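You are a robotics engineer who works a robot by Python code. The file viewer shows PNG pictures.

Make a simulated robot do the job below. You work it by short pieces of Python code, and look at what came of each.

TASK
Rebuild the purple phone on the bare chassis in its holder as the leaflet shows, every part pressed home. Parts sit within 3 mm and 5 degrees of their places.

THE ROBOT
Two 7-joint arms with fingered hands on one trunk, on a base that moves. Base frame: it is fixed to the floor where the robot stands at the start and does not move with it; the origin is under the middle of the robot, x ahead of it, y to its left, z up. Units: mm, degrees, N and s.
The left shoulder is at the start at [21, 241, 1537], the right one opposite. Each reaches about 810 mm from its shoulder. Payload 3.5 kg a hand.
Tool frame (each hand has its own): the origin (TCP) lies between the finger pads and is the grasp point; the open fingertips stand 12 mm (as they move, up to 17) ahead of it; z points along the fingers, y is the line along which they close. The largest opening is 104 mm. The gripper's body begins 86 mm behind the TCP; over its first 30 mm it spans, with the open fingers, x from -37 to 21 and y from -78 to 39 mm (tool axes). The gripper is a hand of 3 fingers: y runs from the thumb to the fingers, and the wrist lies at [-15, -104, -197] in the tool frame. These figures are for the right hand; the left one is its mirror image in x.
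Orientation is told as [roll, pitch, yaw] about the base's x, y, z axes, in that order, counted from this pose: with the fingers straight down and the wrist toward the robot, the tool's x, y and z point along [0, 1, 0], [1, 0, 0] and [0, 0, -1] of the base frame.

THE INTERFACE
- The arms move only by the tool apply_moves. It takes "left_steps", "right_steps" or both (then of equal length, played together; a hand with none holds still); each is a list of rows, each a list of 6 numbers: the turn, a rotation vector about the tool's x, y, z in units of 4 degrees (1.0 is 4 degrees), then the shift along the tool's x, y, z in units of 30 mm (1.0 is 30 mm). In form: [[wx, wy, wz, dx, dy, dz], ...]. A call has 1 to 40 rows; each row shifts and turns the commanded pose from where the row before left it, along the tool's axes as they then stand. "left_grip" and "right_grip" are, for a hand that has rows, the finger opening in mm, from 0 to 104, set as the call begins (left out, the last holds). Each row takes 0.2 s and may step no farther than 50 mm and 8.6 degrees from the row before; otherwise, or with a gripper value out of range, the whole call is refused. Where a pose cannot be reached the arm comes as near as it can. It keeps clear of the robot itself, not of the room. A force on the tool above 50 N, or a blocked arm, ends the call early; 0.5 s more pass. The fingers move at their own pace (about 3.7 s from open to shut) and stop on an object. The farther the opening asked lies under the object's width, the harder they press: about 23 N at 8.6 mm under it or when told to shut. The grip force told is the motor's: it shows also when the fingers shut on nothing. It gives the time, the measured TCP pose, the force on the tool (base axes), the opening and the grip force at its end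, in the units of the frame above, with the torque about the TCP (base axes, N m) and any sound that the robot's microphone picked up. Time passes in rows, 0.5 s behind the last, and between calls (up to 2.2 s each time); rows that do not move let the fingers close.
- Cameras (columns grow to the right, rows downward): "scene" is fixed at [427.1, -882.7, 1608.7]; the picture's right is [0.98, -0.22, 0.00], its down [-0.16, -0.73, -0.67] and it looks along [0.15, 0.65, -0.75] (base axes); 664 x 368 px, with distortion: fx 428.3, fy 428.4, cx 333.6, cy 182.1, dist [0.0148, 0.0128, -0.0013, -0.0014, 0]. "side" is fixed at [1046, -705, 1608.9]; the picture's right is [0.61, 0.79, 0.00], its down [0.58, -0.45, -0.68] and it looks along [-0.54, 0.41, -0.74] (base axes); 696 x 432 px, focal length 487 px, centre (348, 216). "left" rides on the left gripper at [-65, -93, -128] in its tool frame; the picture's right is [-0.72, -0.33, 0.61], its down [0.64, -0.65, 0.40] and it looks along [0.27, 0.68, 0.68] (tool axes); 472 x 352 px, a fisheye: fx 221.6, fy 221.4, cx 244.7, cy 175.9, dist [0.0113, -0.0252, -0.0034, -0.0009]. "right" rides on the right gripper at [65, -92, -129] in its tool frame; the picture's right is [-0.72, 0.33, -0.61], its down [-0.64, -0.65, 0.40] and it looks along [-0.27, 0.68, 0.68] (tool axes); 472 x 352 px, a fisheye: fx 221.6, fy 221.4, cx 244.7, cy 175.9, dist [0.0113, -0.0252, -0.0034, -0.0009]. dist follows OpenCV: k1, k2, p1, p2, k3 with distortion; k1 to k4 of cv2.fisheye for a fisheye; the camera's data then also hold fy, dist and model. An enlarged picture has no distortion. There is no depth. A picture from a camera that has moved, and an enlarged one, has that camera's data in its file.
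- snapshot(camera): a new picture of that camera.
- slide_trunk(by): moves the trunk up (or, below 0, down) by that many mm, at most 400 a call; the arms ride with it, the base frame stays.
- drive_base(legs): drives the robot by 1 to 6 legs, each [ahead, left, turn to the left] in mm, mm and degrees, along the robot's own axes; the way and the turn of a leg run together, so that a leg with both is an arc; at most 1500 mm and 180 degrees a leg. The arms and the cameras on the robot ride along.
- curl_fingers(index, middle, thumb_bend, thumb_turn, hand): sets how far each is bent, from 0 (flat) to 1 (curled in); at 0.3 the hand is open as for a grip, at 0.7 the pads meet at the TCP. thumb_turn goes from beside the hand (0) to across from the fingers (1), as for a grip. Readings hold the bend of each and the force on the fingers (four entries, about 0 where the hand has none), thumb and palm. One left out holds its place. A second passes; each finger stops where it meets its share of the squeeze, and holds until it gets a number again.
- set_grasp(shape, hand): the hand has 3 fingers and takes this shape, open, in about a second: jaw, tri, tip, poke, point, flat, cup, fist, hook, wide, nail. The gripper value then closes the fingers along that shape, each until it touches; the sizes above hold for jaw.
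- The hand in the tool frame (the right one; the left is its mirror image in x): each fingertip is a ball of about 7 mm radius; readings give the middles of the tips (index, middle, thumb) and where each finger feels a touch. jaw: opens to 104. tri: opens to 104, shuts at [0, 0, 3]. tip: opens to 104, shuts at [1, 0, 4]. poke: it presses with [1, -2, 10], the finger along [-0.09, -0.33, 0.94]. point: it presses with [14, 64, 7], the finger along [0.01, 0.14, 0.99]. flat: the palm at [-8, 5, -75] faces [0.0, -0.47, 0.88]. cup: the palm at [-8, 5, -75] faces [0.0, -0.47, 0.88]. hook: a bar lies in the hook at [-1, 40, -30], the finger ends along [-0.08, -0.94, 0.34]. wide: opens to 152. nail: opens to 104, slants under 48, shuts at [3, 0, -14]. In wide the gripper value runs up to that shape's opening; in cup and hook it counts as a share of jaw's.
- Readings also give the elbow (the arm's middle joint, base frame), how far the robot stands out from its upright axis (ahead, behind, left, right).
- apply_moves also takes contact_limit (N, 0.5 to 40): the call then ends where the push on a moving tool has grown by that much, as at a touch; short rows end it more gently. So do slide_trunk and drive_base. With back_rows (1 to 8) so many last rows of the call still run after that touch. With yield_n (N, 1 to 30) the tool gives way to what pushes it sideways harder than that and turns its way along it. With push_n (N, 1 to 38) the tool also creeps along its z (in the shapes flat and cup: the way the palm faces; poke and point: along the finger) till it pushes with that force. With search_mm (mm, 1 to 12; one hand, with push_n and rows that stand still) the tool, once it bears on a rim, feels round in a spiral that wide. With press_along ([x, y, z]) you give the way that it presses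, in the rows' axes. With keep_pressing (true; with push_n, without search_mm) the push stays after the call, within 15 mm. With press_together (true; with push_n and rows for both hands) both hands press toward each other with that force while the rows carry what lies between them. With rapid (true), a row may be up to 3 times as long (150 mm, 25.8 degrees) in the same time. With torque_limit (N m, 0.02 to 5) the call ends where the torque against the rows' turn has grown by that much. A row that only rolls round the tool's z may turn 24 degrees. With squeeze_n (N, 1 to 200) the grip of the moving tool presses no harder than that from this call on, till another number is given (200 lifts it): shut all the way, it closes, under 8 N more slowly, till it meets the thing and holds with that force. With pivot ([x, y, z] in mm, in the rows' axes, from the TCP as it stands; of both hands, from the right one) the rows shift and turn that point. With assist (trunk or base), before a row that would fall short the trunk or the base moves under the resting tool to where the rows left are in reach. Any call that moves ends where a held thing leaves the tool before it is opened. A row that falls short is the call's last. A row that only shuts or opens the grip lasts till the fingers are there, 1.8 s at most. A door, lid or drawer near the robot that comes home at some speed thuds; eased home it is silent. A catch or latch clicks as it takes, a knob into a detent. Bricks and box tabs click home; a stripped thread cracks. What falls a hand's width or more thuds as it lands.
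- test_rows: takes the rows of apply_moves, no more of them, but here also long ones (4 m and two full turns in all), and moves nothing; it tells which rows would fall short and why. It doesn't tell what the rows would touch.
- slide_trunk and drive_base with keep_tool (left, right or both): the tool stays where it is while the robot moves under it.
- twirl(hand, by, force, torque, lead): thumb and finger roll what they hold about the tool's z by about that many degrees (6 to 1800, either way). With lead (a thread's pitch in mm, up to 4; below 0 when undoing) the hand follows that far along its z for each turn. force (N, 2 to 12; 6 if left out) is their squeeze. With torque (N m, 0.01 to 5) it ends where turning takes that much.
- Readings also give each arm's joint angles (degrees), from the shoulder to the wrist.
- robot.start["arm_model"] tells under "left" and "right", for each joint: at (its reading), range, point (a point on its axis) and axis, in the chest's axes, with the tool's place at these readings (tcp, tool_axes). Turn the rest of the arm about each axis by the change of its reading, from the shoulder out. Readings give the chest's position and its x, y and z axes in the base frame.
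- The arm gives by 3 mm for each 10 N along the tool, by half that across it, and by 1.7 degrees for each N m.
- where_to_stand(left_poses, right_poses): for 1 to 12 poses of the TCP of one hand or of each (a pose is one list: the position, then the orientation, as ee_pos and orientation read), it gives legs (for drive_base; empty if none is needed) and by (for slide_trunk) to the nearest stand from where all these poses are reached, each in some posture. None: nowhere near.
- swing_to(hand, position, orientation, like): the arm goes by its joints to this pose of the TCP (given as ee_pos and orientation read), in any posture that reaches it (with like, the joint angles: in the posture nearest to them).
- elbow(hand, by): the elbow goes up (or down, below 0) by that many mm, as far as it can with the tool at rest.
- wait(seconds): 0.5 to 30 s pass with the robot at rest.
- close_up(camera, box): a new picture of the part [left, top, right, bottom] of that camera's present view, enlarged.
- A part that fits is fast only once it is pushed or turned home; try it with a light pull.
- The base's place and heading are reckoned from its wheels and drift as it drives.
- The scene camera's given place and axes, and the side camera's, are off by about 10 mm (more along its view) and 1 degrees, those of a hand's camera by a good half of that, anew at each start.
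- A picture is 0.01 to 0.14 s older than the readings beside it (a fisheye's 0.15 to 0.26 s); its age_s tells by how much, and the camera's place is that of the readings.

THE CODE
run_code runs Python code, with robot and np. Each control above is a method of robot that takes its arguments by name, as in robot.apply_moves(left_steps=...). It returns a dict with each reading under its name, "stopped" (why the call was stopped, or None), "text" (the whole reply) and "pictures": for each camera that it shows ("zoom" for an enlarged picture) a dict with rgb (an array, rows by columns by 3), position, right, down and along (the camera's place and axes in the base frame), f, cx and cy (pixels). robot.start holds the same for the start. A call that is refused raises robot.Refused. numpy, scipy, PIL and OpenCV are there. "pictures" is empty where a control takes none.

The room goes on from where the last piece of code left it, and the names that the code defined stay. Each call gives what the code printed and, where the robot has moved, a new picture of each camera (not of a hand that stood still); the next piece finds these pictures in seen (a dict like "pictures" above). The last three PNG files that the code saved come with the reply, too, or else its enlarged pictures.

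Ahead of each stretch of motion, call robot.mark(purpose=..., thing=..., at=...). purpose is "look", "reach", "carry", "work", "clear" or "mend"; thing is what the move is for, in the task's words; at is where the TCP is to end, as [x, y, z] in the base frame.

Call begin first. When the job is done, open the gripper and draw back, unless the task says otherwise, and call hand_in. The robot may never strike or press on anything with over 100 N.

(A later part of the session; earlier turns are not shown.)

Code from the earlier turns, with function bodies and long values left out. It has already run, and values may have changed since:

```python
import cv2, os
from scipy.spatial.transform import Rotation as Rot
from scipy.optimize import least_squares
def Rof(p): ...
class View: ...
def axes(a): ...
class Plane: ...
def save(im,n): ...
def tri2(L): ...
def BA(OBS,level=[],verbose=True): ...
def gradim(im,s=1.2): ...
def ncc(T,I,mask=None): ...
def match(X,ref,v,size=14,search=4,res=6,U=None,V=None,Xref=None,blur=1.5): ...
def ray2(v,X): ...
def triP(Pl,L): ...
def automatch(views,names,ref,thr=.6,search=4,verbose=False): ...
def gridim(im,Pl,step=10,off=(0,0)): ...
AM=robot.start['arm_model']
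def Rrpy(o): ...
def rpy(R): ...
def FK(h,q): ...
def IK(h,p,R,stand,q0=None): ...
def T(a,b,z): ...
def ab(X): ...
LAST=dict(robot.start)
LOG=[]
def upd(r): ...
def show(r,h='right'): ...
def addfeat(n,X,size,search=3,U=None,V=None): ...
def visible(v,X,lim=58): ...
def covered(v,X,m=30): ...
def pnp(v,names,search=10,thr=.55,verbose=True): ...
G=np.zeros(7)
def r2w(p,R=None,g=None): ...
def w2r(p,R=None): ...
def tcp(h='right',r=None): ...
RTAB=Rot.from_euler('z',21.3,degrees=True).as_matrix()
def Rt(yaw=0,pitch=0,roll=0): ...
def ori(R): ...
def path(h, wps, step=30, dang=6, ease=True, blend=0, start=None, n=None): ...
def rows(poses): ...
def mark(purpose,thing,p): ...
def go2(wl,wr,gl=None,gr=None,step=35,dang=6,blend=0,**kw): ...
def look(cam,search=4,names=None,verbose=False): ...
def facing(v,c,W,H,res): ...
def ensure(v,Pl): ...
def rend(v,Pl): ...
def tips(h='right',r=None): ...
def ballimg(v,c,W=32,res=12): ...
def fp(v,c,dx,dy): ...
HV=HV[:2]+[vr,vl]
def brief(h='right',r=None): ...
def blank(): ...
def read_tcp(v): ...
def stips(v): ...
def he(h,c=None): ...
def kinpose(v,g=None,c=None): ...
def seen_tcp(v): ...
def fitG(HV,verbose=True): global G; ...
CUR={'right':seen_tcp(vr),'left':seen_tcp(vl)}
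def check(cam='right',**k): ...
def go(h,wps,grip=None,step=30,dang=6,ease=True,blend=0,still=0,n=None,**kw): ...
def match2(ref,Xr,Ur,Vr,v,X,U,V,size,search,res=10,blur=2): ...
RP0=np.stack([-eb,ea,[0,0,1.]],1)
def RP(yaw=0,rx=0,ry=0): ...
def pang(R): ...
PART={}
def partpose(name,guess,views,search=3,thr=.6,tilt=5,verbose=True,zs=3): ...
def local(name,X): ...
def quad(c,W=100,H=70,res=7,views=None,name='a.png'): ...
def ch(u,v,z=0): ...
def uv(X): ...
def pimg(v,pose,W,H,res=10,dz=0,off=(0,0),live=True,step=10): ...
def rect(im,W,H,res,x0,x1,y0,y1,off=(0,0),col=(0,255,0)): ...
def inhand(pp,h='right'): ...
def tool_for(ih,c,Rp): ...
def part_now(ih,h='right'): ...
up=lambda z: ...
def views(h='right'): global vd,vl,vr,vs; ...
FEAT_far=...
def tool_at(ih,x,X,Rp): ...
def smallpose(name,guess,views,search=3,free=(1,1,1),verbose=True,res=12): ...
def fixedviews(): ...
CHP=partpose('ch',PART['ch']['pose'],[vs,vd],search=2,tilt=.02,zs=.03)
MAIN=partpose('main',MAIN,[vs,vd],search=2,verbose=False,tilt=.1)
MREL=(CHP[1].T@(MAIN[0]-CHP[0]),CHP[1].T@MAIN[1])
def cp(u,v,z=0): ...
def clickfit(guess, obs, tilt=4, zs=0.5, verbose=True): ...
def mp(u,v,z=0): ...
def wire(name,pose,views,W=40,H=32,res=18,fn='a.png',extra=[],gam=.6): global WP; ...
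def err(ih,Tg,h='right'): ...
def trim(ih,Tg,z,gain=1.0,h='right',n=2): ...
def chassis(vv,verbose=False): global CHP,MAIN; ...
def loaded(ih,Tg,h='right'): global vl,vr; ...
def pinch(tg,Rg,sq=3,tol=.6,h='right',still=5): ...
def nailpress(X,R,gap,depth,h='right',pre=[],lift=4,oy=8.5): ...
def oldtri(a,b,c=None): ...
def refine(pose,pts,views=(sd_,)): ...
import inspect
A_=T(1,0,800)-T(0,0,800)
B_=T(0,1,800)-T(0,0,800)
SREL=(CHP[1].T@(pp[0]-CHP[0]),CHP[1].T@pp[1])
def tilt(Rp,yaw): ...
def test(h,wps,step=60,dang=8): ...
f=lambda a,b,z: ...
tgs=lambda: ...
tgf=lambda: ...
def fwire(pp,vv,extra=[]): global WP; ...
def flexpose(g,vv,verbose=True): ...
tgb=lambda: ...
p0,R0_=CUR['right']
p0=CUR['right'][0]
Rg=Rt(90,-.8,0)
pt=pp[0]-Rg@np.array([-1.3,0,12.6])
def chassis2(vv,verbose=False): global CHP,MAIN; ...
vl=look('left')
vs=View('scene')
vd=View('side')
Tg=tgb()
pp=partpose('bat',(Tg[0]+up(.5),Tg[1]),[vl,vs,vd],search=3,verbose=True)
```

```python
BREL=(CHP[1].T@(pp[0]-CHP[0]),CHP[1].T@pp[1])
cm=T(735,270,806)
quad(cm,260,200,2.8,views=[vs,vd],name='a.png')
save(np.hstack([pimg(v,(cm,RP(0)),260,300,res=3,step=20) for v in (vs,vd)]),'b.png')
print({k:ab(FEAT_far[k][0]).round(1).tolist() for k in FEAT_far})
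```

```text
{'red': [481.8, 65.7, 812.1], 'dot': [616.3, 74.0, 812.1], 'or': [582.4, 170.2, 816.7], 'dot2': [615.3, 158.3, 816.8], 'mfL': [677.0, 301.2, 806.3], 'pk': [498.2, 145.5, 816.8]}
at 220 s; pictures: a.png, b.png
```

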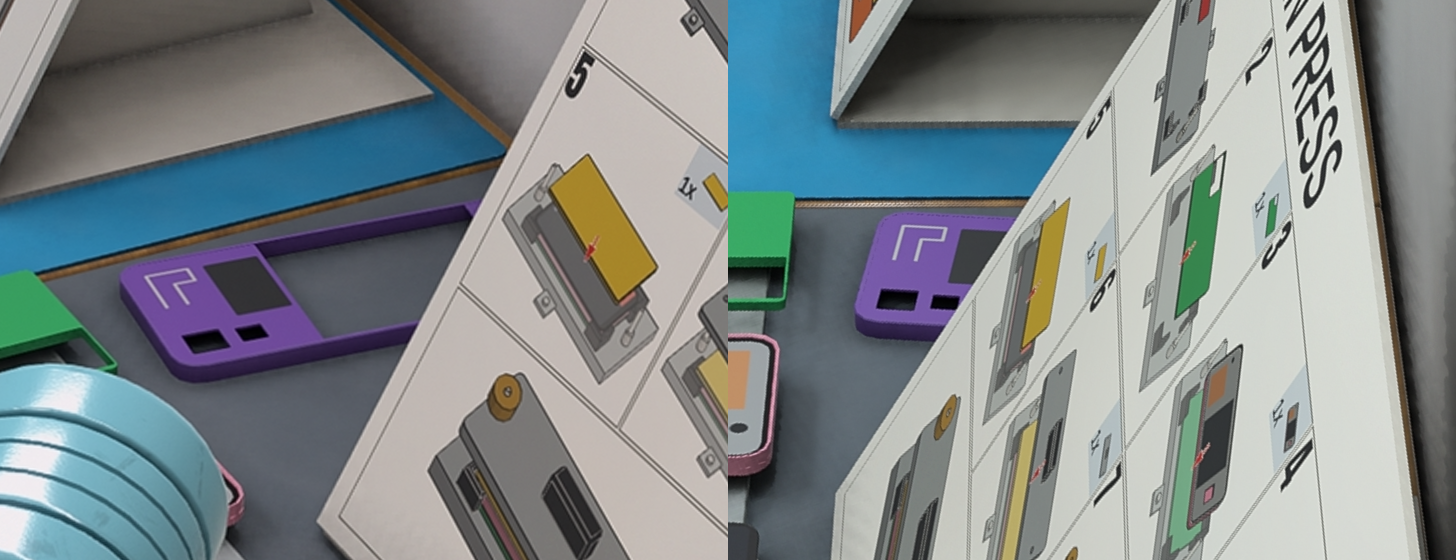

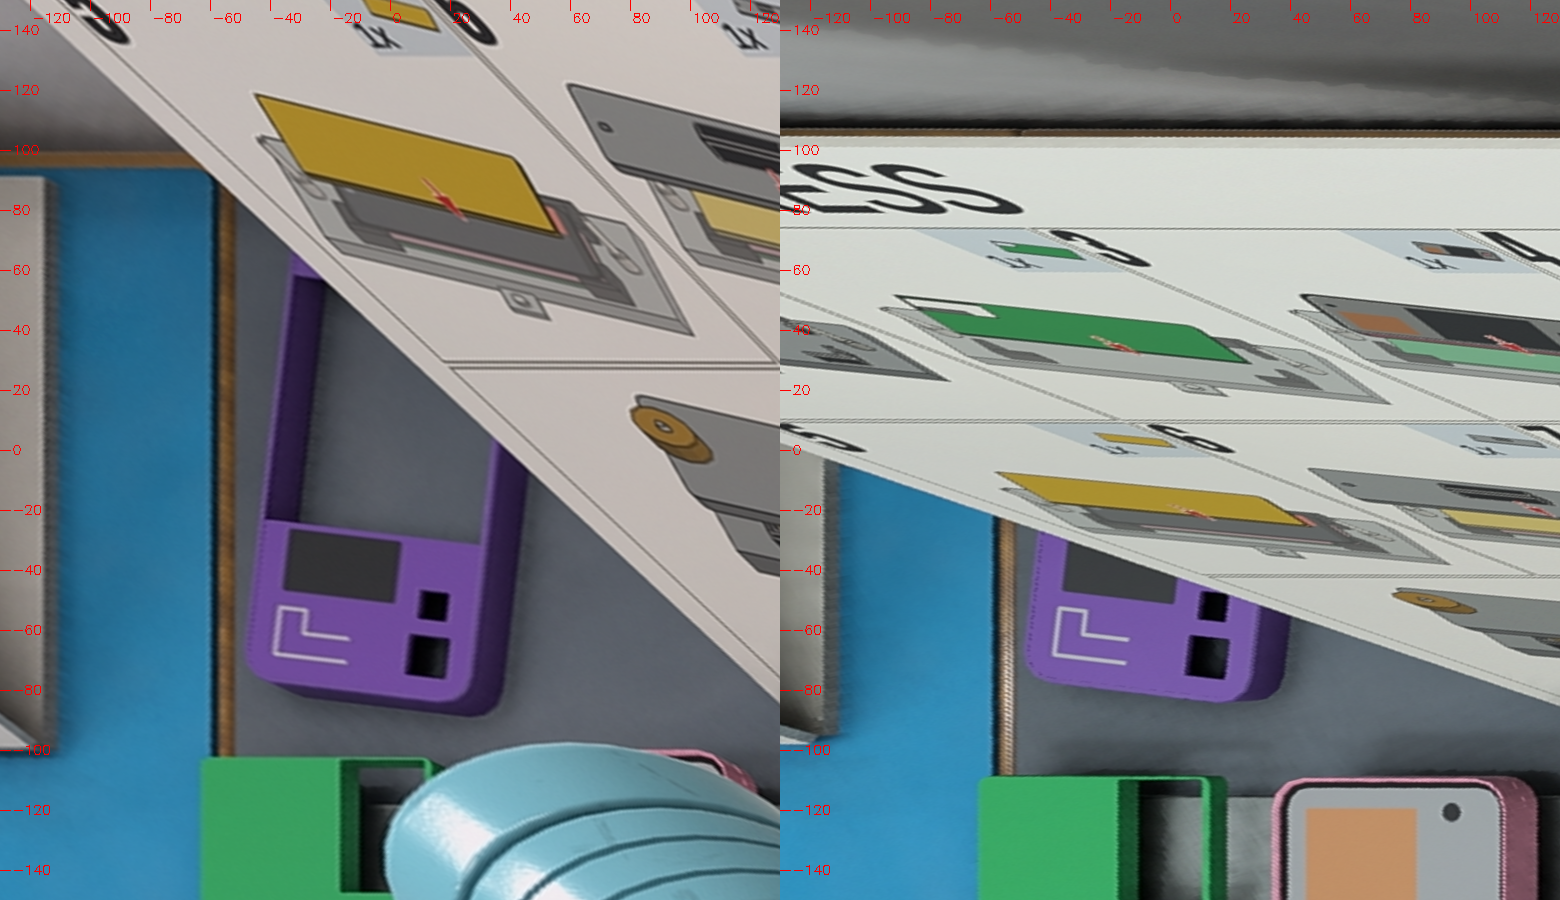

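```python
for r in LOG:
    if 16<r['time_s']<30:
        p,R=tcp('right',r); print(r['time_s'],ab(p),ori(R),r['right_finger_gap'],r['right_grip_force'],np.array(r['right_fingertips'])[[0,2]].tolist(),r.get('right_touch'),np.array(r['right_finger forces']).tolist(),r['stopped'])
print(ab(PART['main']['pose'][0]),PART['main'].get('dim'))
quad(T(700,270,900),620,520,1.3,views=[vs,vd],name='a.png')
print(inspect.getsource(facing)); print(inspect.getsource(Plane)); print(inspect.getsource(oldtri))
```

```text
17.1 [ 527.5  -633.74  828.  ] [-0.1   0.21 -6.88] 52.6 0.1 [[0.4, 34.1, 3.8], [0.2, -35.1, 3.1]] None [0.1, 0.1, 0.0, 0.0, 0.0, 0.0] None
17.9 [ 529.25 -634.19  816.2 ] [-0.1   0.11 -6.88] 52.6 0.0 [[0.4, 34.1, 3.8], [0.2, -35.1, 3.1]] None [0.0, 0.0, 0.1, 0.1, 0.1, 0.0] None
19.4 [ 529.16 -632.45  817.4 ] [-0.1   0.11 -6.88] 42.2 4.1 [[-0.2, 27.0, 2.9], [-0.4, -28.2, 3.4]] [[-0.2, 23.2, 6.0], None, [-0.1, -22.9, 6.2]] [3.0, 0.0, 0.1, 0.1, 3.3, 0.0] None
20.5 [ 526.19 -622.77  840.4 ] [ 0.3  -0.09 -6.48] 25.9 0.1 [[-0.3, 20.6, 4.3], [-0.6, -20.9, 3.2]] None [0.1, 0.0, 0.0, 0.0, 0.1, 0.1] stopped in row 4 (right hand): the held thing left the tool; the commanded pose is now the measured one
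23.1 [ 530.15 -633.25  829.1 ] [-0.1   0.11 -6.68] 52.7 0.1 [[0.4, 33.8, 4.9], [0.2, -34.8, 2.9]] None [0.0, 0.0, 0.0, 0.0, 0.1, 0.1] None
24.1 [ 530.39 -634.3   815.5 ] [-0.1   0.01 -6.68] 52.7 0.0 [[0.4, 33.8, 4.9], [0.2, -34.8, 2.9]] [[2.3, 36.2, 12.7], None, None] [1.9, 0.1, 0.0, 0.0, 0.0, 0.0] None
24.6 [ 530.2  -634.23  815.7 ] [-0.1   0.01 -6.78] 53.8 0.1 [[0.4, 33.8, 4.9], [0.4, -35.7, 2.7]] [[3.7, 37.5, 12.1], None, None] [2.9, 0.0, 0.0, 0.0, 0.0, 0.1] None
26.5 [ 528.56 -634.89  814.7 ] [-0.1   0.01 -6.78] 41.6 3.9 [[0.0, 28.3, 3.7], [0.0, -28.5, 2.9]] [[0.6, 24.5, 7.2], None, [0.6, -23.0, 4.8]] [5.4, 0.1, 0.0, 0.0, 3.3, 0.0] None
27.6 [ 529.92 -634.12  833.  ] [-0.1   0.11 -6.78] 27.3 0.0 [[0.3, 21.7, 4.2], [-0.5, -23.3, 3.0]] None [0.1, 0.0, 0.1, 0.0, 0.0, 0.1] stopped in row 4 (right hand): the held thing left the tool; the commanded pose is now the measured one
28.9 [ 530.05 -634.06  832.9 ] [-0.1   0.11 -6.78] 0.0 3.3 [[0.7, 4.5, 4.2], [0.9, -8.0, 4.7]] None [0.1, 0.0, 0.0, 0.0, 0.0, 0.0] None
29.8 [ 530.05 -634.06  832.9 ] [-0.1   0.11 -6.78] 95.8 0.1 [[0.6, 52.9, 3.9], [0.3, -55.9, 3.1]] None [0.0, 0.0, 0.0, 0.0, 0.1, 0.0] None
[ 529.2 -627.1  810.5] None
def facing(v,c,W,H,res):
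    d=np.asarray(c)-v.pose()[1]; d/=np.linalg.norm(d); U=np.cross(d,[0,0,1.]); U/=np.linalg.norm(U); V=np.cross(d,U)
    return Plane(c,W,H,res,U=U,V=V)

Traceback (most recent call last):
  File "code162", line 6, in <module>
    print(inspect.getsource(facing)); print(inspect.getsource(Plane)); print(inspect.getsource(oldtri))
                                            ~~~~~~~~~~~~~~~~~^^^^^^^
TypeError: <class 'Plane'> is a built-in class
at 220 s; pictures: a.png
```

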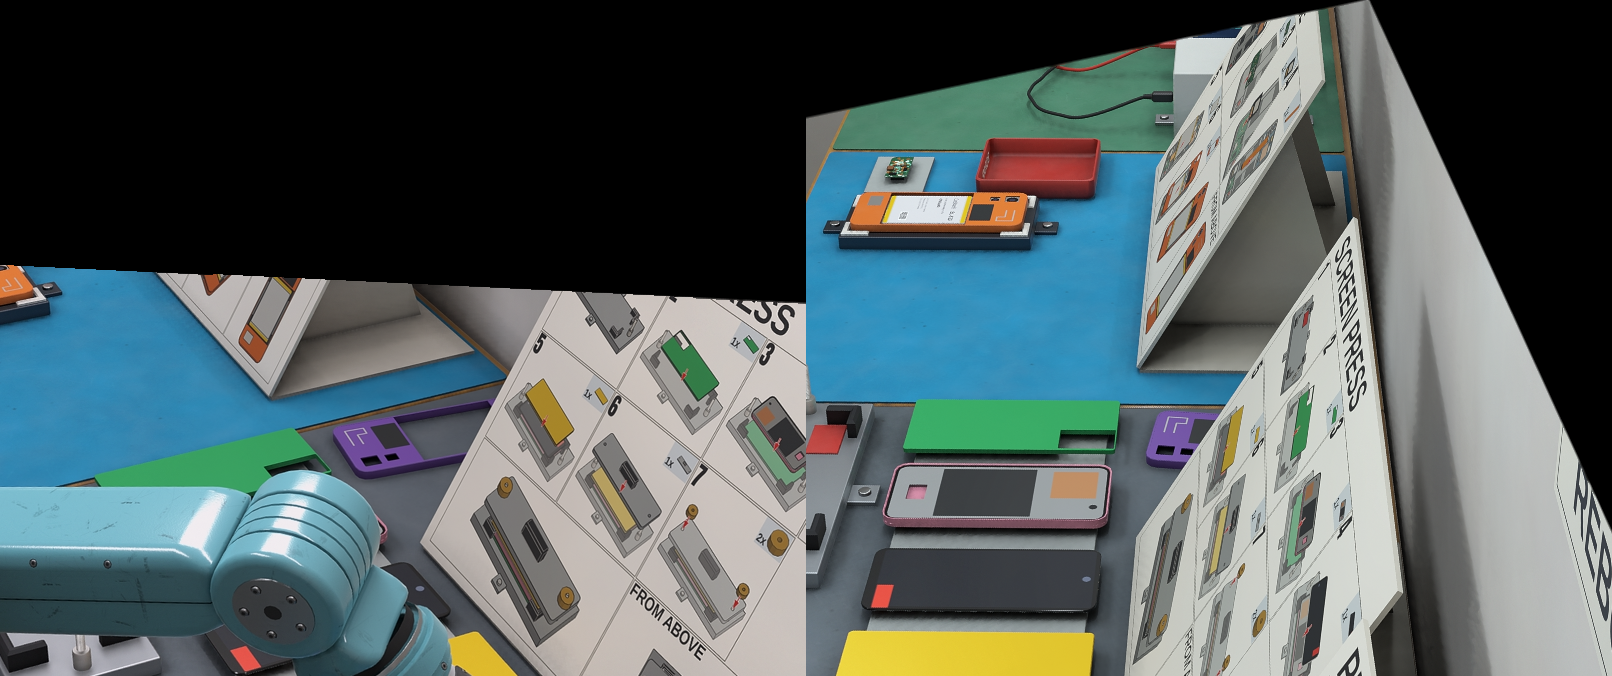

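```python
Ps=facing(vs,T(700,270,900),620,520,1.3); Pd=facing(vd,T(700,270,900),620,520,1.3)
print([m for m in dir(Ps) if not m.startswith('_')])
def pw(Pl,q): return Pl.c+Pl.U*(q[0]-Pl.w/2)/Pl.res+Pl.V*(q[1]-Pl.h/2)/Pl.res
def tr(qs,qd): return tri2([ray2(vs,pw(Ps,qs)),ray2(vd,pw(Pd,(qd[0]-806,qd[1])))])
def onb(v,Y,b):
    o=v.pose()[1]; t=(b-ab(o)[1])/(ab(Y)[1]-ab(o)[1]); return ab(o+t*(Y-o))
RL=tr((421,543),(1136,536)); LL=tr((267,394),(1137,365)); print('right leaflet BL',ab(RL),'left leaflet BR',ab(LL))
def planeint(qa,qb,qd):
    o=vs.pose()[1]; n=np.cross(pw(Ps,qa)-o,pw(Ps,qb)-o); o2=vd.pose()[1]; d=pw(Pd,(qd[0]-806,qd[1]))-o2; return o2+d*((o-o2)@n)/(d@n)
RT=planeint((421,543),(552,293),(1352,218)); LT=planeint((267,394),(329,280),(1322,82)); print(ab(RT),ab(LT))
print('green corner',ab(tr((297,429),(1119,402))))
print('wall foot',ab(tr((474,349),(1300,372))))
```

```text
['U', 'V', 'c', 'grid', 'h', 'img', 'pt', 'px', 'res', 'w']
right leaflet BL [648.23 136.98 806.  ] left leaflet BR [637.08 396.21 804.54]
[ 797.27  137.26 1064.15] [ 786.    372.04 1070.37]
green corner [626.67 310.6  817.94]
wall foot [771.31 285.36 864.32]
at 220 s; pictures: none, as the robot has not moved
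```

```python
def armpts(h,q=None,r=None):
    r=r or LAST; q=r[h+'_joint angles'] if q is None else q
    a,B,J=FK(h,np.array(q)); C=np.array(r['chest axes']).T; o=np.array(r['chest position'])
    return np.array([r2w(o+C@j) for j in J])
pl,Rl=seen_tcp(vl); J=armpts('left'); print((J-pl)@Rl)
pr_,Rr_=tcp('right'); Jr=armpts('right'); print((Jr-pr_)@Rr_)
ims=[]
for h,JJ,p_,R_,sx in(('left',J,pl,Rl,-1),('right',Jr,pr_,Rr_,1)):
  row=[]
  for v in (vs,vd):
    cc=p_+R_@np.array([0,-70,-140]); Pl=facing(v,cc,320,300,2.2); im=np.ascontiguousarray(rend(v,Pl)); o=v.pose()[1]
    for X_,rad in((JJ[5],45),(JJ[6],35),(p_+R_@np.array([65*sx,-93,-128]),20)):
        q=Pl.px(X_,v); cv2.circle(im,tuple(np.round(q).astype(int)),int(rad*2.2*np.linalg.norm(cc-o)/np.linalg.norm(X_-o)),(255,0,0),1,cv2.LINE_AA)
    row.append(im)
  ims.append(np.hstack(row))
save(np.vstack(ims),'a.png')
```

```text
[[-126.32 -413.04 -423.71]
 [ -68.26 -446.48 -423.77]
 [ -23.76 -434.18 -345.91]
 [  74.78 -377.09 -165.89]
 [  64.77 -284.27 -159.03]
 [  15.69 -105.11 -195.88]
 [  15.69  -72.01 -151.91]]
[[ 356.86  -39.59 -473.59]
 [ 356.8  -106.58 -474.29]
 [ 319.18 -157.74 -409.79]
 [ 209.93 -257.81 -256.77]
 [ 130.84 -220.7  -223.25]
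 [ -15.63 -104.06 -195.08]
 [ -15.64  -70.88 -151.26]]
at 220 s; pictures: a.png
```

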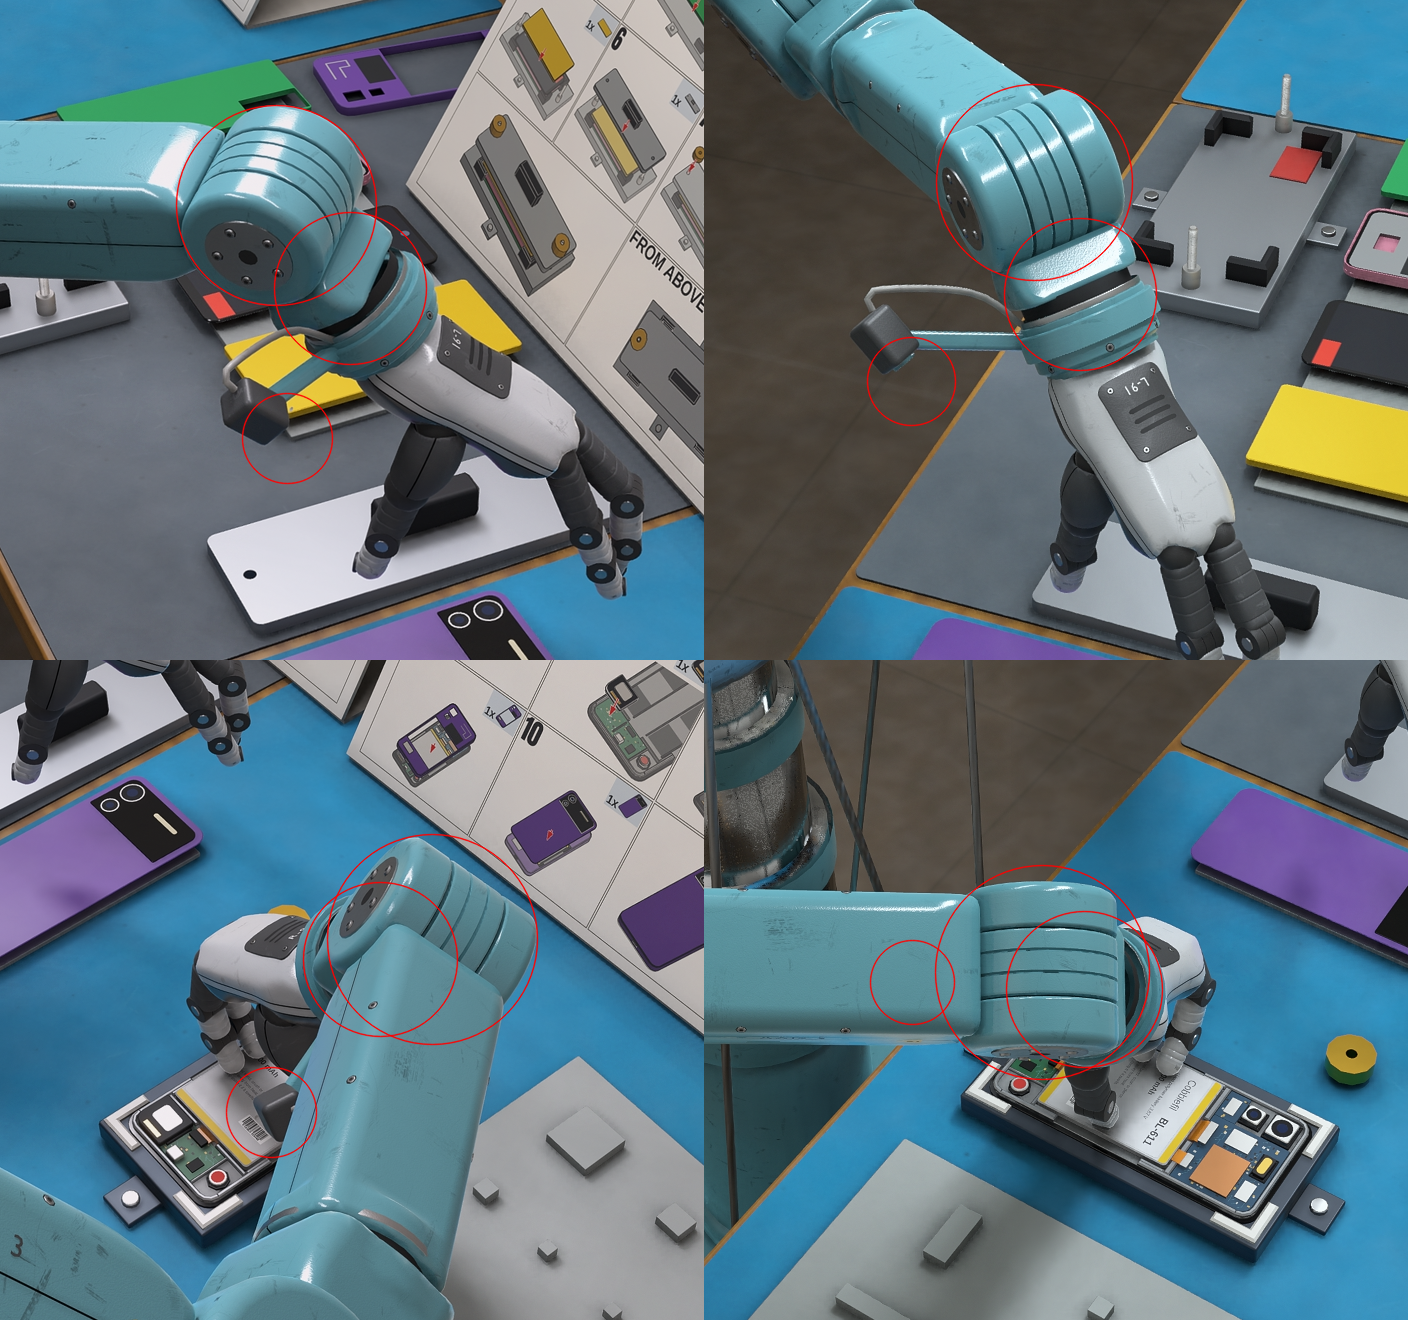

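```python
x0,y0,h0=LAST['robot x, y, heading']; Rz=lambda d:Rot.from_euler('z',d,degrees=True).as_matrix()
CH_o=Rz(h0).T@(np.array(LAST['chest position'])-[x0,y0,0]); CH_R=Rz(h0).T@np.array(LAST['chest axes']).T
base0=r2w(np.array([x0,y0,800.])); Rw=Rot.from_rotvec(G[:3]).as_matrix(); hd0=np.degrees(np.arctan2(*ab(Rw@Rz(h0)@np.array([1,0,0.]))[[1,0]])); print(ab(base0),hd0,CH_o)
def IK2(h,p,R,st,q0):
    Rb=RTAB@Rz(st[2]); o=T(st[0],st[1],0)+Rb@CH_o+up(st[3] if len(st)>3 else 0); Rc=Rb@CH_R
    pc=Rc.T@(p-o); Rr=Rc.T@R; rg=np.array(AM[h]['range']); q0=np.array(q0,float)
    def f(q):
        a,B,_=FK(h,q); return np.r_[a-pc,np.degrees(Rot.from_matrix(B@Rr.T).as_rotvec())*3,(q-q0)*.01,((q-rg.mean(1))/(rg[:,1]-rg[:,0])*2)**3*1.0]
    s=least_squares(f,np.clip(q0,rg[:,0]+1,rg[:,1]-1),bounds=(rg[:,0],rg[:,1]))
    return s.x,np.linalg.norm(f(s.x)[:6]),FK(h,s.x)[2]@Rc.T+o
ql=LAST['left_joint angles']; print(ql, IK2('left',pl,Rl,(*ab(base0)[:2],hd0),ql)[:2])
for st in [(30,-180,-55),(50,-150,-45),(60,-100,-35),(60,-60,-30),(40,-120,-50)]:
    print(st); q=ql
    for nm,p,R in [('wait',T(480,-100,900),Rt(0)),('pre',T(690,295,900),Rt(70)),('pick',T(730,273,809),Rt(83.3)),('mid',T(560,0,900),Rt(0)),('place',T(436,-498,825),Rt(-90)),('cover',T(431,-275,813),Rt(-90))]:
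        q,e,J=IK2('left',p,R,st,q); print('  ',nm,q.round(0),round(e,1),'elbow',ab(J[3]).round(0))
```

```text
[  14.62 -367.18  799.68] 0.023181797908600837 [  24.7    -1.96 1306.7 ]
[26.3, 20.9, -43.8, 99.5, 21.0, -65.5, 16.6] (array([ 28.37,  22.58, -46.89,  99.52,  22.01, -64.71,  19.4 ]), np.float64(0.0008204914045676137))
(30, -180, -55)
   wait [  2.  90. -68. 142.  -3. -82. 141.] 0.0 elbow [ 504.   84. 1279.]
   pre [  4.  97. -93.  63.  96. -19. 114.] 0.0 elbow [ 499.   94. 1314.]
   pick [ 10.  64. -76.  11. 107. -40.  91.] 10.8 elbow [ 478.   48. 1151.]
   mid [-51.  18.  44. 128.  20. -59.  43.] 0.0 elbow [ 218.  161. 1126.]
   place [ 18.  12. -18.  85.  29. -60. -21.] 0.0 elbow [ 355. -131. 1025.]
   cover [-22.  32.  -1. 114.  44. -51. -28.] 0.0 elbow [ 332.   80. 1061.]
(50, -150, -45)
   wait [-29.  12.   4. 140. -16. -83.  49.] 0.0 elbow [ 202.  128. 1042.]
   pre [-10.  37.  55.  76.  -1. -81.  63.] 0.0 elbow [ 365.  154. 1080.]
   pick [ 16.  43.  41.  33. -17. -64.  82.] 0.0 elbow [ 454.   94. 1108.]
   mid [-37.  26.  27. 131.  10. -70.  47.] 0.0 elbow [ 243.  197. 1088.]
   place [ 31.   2. -32.  67.  28. -55. -21.] 0.0 elbow [ 362. -129. 1049.]
   cover [ -2.  33. -24. 108.  38. -53. -19.] 0.0 elbow [ 361.   94. 1044.]
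(60, -100, -35)
   wait [-10.  12. -17. 131. -23. -92.  51.] 0.0 elbow [ 232.  140. 1011.]
   pre [  7.  31.  36.  82. -11. -89.  65.] 0.0 elbow [ 363.  187. 1058.]
   pick [ 29.  31.  28.  39. -26. -72.  86.] 0.0 elbow [ 439.  131. 1092.]
   mid [-15.  39.  -4. 127.   4. -81.  60.] 0.0 elbow [ 305.  250. 1073.]
   place [ 55. -23. -28.  12.  34. -35. -40.] 1.3 elbow [ 346. -169. 1156.]
   cover [ 13.  17. -34.  95.  34. -59. -25.] 0.0 elbow [ 337.   87. 1021.]
(60, -60, -30)
   wait [  1.   9. -28. 121. -25. -95.  53.] 0.0 elbow [ 247.  146. 1005.]
   pre [ 16.  26.  26.  82. -18. -92.  67.] 0.0 elbow [ 364.  205. 1052.]
   pick [ 38.  25.  20.  34. -31. -73.  91.] 0.0 elbow [ 440.  154. 1101.]
   mid [  1.  32. -17. 122.  -1. -86.  57.] 0.0 elbow [ 309.  248. 1044.]
   place [ 59. -23. -90.  17.  81. -22. -25.] 41.2 elbow [ 337. -112. 1156.]
   cover [ 46.  21. -79.  82.  45. -40.   3.] 0.0 elbow [ 434.   96. 1094.]
(40, -120, -50)
   wait [-28.  11.   5. 139. -17. -85.  51.] 0.0 elbow [ 213.  135. 1038.]
   pre [-13.  34.  60.  79.  -2. -83.  63.] 0.0 elbow [ 364.  159. 1075.]
   pick [ 11.  42.  48.  37. -17. -67.  83.] 0.0 elbow [ 448.  102. 1099.]
   mid [-37.  23.  29. 131.   8. -72.  48.] 0.0 elbow [ 249.  204. 1083.]
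   place [ 33.   3. -27.  64.  28. -54. -21.] 0.0 elbow [ 362. -130. 1054.]
   cover [ -3.  30. -19. 107.  37. -54. -19.] 0.0 elbow [ 361.   94. 1039.]
at 220 s; pictures: none, as the robot has not moved
```

```python
p0=CUR['right'][0]; pe=p0+up(75)-A_*25-B_*20
mark('clear','battery',pe)
r=go('right',[(p0+up(20),None),(pe,None)],step=25,blend=8,grip=70)
st=np.array([40,-135,-48.]); D=st[:2]-ab(base0)[:2]; th=np.radians(st[2]-hd0)
leg=(Rz(-np.degrees(th)/2-hd0)[:2,:2]@D)/np.sinc(th/2/np.pi); print(leg)
THING='midframe'
mark('reach','midframe',T(730,273,809))
r=upd(robot.drive_base(legs=[[float(leg[0]),float(leg[1]),float(np.degrees(th))]],keep_tool='left')); brief('left',r); brief('right',r)
x1,y1,h1=LAST['robot x, y, heading']; print(ab(r2w(np.array([x1,y1,800.]))),h1-h0,LAST['left_joint angles'])
```

```text
right t 221.6 ab [ 391.49 -520.09  905.22] ori [-0.19 -0.8  90.02] F [-0.04  0.45 -0.4 ] gap 68.1 gf 0.1 ff [0.0, 0.1, 0.1, 0.0, 0.0, 0.1] 
   tips [[5.7, 41.5, 4.3], [-11.2, 42.4, 4.1], [-0.3, -43.4, 3.6]] stop None {}
[-73.33 229.1 ]
left t 229.0 ab [ 473.83 -296.8   882.79] ori [ -0.21  -0.19 -30.68] F [-0.24  0.2   0.7 ] gap 103.2 gf 0.1 ff [0.1, 0.0, 0.0, 0.0, 0.1, 0.0] 
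   tips [[-6.1, 57.8, 3.2], [11.0, 58.4, 4.1], [0.2, -58.7, 2.0]] stop None {}
right t 229.0 ab [ 176.67 -516.4   903.95] ori [-0.1  -0.49 41.52] F [-0.02 -0.32  0.  ] gap 68.1 gf 0.1 ff [0.1, 0.0, 0.0, 0.1, 0.0, 0.0] 
   tips [[5.7, 41.5, 4.3], [-11.2, 42.4, 4.1], [-0.3, -43.4, 3.6]] stop None {}
[  40.64 -135.68  799.66] -48.5 [4.9, 25.5, -27.6, 118.2, -5.5, -82.6, 52.0]
at 229 s; pictures: scene, right, left, side
```

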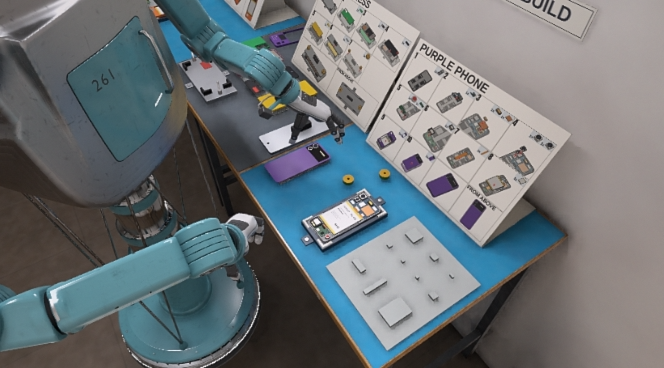

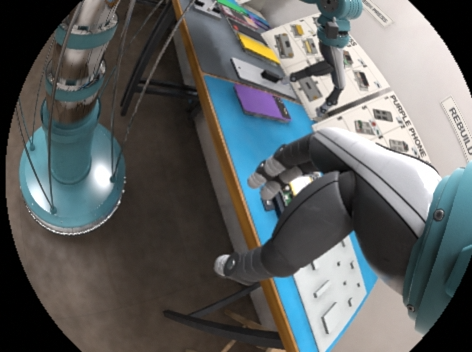

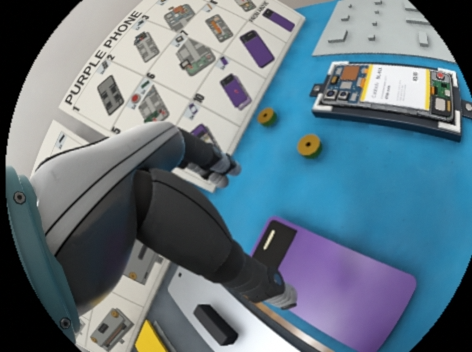

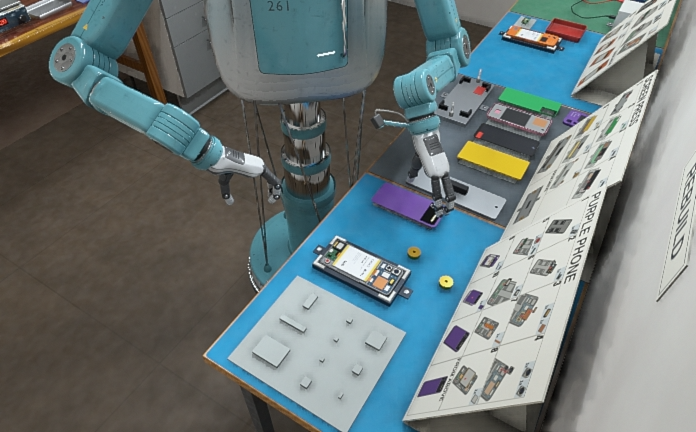

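```python
G_old=G.copy(); HV_old=list(HV)
vl=look('left',search=20,verbose=True); vr=look('right',search=20,verbose=True); blank()
```

```text
left 20 / 23 {'hole1': 0.1, 'flash': 0.14, 'nut2': 0.04, 'nut1': 0.02, 'L-1_-1': 0.15, 'L0_-1': 0.06, 'L0_0': 0.14, 'L1_-1': 0.1, 'L1_0': 0.17, 'L2_0': 0.17, 'mTL': 0.21, 'La': 0.18, 'Lb': 0.24, 'Lc': 0.11, 'Ld': 0.11, 'Le': 0.23, 'Lf': 0.08, 'Lg': 0.16, 'Lh': 0.02, 'Li': 0.05} 
  corr [-0.5   0.15 -0.37] [-4.33  2.71  7.36]
left pnp n 20 seen-kin [ 2.91 -6.94 -2.08] [ 0.    0.16 -0.18]
right 10 / 30 {'hole1': 0.01, 'hole2': 0.05, 'lens1': 0.04, 'lens2': 0.03, 'flash': 0.07, 'L-1_-1': 0.3, 'L-1_0': 0.04, 'L0_-1': 0.21, 'd2': 0.02, 'mTR': 0.38} 
  corr [ 0.57 -0.05 -0.54] [-3.84  0.04 -3.76]
right pnp n 10 seen-kin [ 1.1  -7.55 -0.02] [ 0.19  0.05 -0.17]
at 229 s; pictures: a.png
```

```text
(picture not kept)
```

```python
G=G_old.copy(); G[2]+=np.radians(-.14)
R,o=kinpose(vl); pc=np.array([0,0,170.]); dl=vl.fix[1]+vl.fix[0]@pc-o-R@pc
R,o=kinpose(vr); dr=vr.fix[1]+vr.fix[0]@pc-o-R@pc
G[3:6]+=.65*dl+.35*dr; HV=[]
vl=check('left'); CUR['right']=tcp('right')
def paneld(X,b0,b1,a0):
    x=ab(X); u=np.array([.5,.866]); s=np.clip((x[[0,2]]-[a0,806])@u,0,305); q=np.array([a0,806])+u*s
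    return np.linalg.norm(x-[q[0],np.clip(x[1],b0,b1),q[1]])
def clear(ps,h='left'):
    sx=1 if h=='left' else -1; out={}
    for nm,t,rad in(('wrist',(15.6*sx,-104.5,-195.5),45),('flange',(15.6*sx,-62,-140),38),('cam',(-70*sx,-105,-140),18),('cable',(-72*sx,-120,-160),8),('fing',(0,62,-20),18),('knuck',(0,40,-75),28),('thumb',(0,-62,-15),12)):
        d=[min(paneld(p+R@np.array(t),-720,137,645),paneld(p+R@np.array(t),385,800,637),835-ab(p+R@np.array(t))[0])-rad for p,R in ps]; out[nm]=round(float(min(d)))
    print(out)
MF=(T(735.5,272.5,806.2),RP(173.3)); Rg=Rt(83.3,0,0); tg=T(730,273.2,809.5)
W=[(T(535,-150,910),Rt(-3)),(T(610,170,915),Rt(55)),(T(685,292,885),Rt(80)),(T(722,284,848),Rg)]
clear(path('left',W+[(tg,Rg)],10,2,True,25,n=200,start=CUR['left']))
test('left',W+[(tg,Rg)])
```

```text
left pnp n 21 seen-kin [ 0.49  0.49 -0.7 ] [-0.    0.17 -0.04]
 seen tcp [ 476.8  -303.68  880.78] [ -0.3   -0.05 -30.86] expected [ 480.55 -293.75  880.93] [ -0.06  -0.02 -30.08] tips [[523.28, -338.58, 877.66], [426.51, -273.41, 878.73]]
{'wrist': 15, 'flange': 40, 'cam': 19, 'cable': 12, 'fing': 20, 'knuck': 30, 'thumb': 67}
every row is in reach
left fingertips at the last pose, as now bent (base frame): [[581.0, 572.0, 809.0], [565.0, 569.0, 808.0], [604.0, 457.0, 810.0]]
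at 229 s; pictures: scene, side, 3852_zoom.png, 3853_zoom.png, 3854_zoom.png
```

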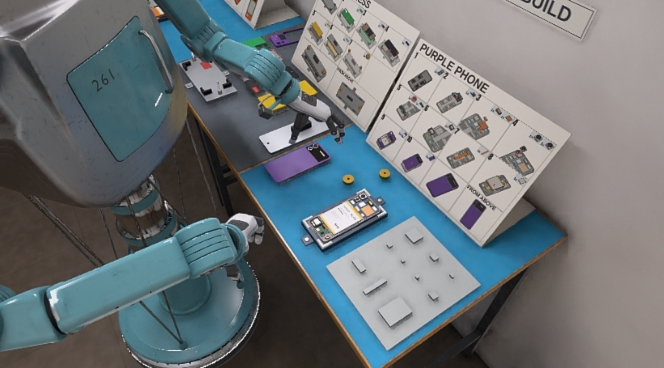

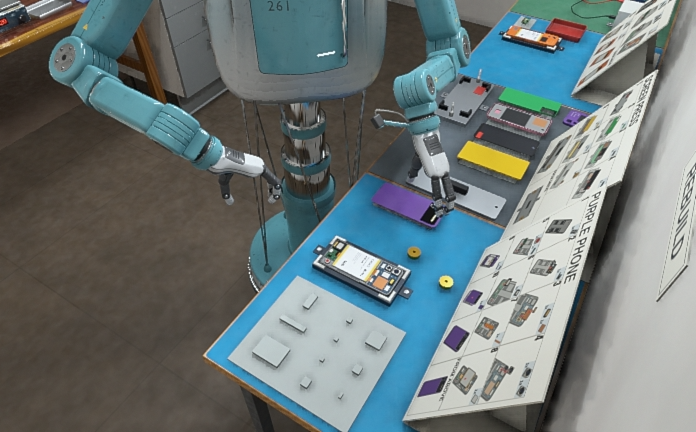

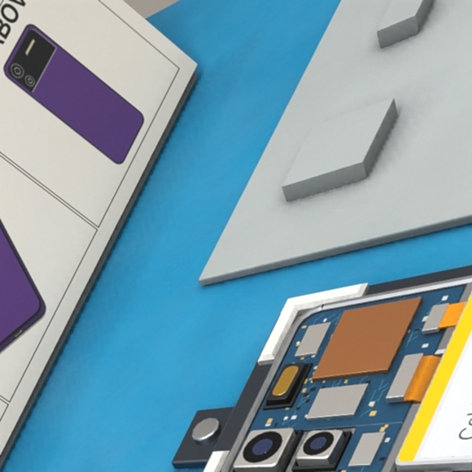

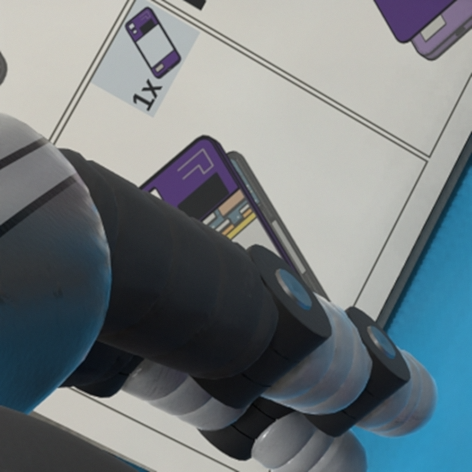

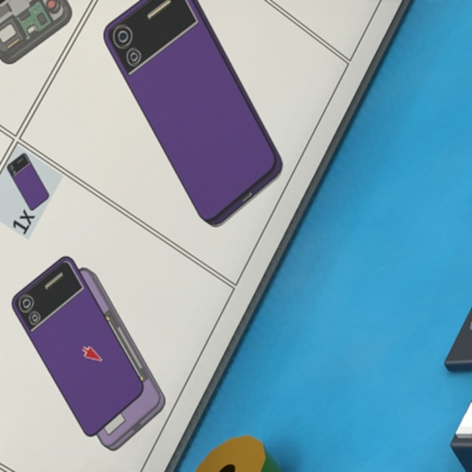

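```python
vs=View('scene'); vd=View('side'); vsM,vdM=vs,vd
save(np.hstack([pimg(v,(cp(0,0,4),CHP[1]),100,190,res=6,step=10) for v in (vs,vd)]),'b.png')
_=[pimg(v,MF,200,260,res=5) for v in (vs,vd)]
mark('reach','midframe',tg)
r=go('left',W[:3],grip=92,step=42,dang=7,blend=25,still=2)
vl=View('left'); vl.read=dict(LAST); vl.fix=kinpose(vl); vs=View('scene'); vd=View('side')
quad(T(720,220,930),420,380,1.8,views=[vs,vd],name='c.png')
save(np.hstack([pimg(v,MF,160,220,res=4.5,step=10,live=l) for v,l in ((vl,True),(vsM,False))]),'a.png')
print(LAST['left_joint angles'])
```

```text
left t 234.2 ab [689.01 291.8  886.77] ori [-0.29  0.1  79.68] F [-0.7  -0.15  0.2 ] gap 91.2 gf 0.1 ff [0.0, 0.0, 0.0, 0.0, 0.1, 0.0] 
   tips [[-5.9, 53.2, 4.2], [11.1, 53.0, 3.8], [0.3, -54.3, 2.8]] stop None {'left_mean force': [-0.08, 0.52, -0.13], 'right_mean force': [0.36, -0.26, -0.04]}
[-19.5, 42.8, 49.0, 71.4, 8.4, -83.6, 83.0]
at 234 s; pictures: scene, left, side, b.png, c.png, a.png
```

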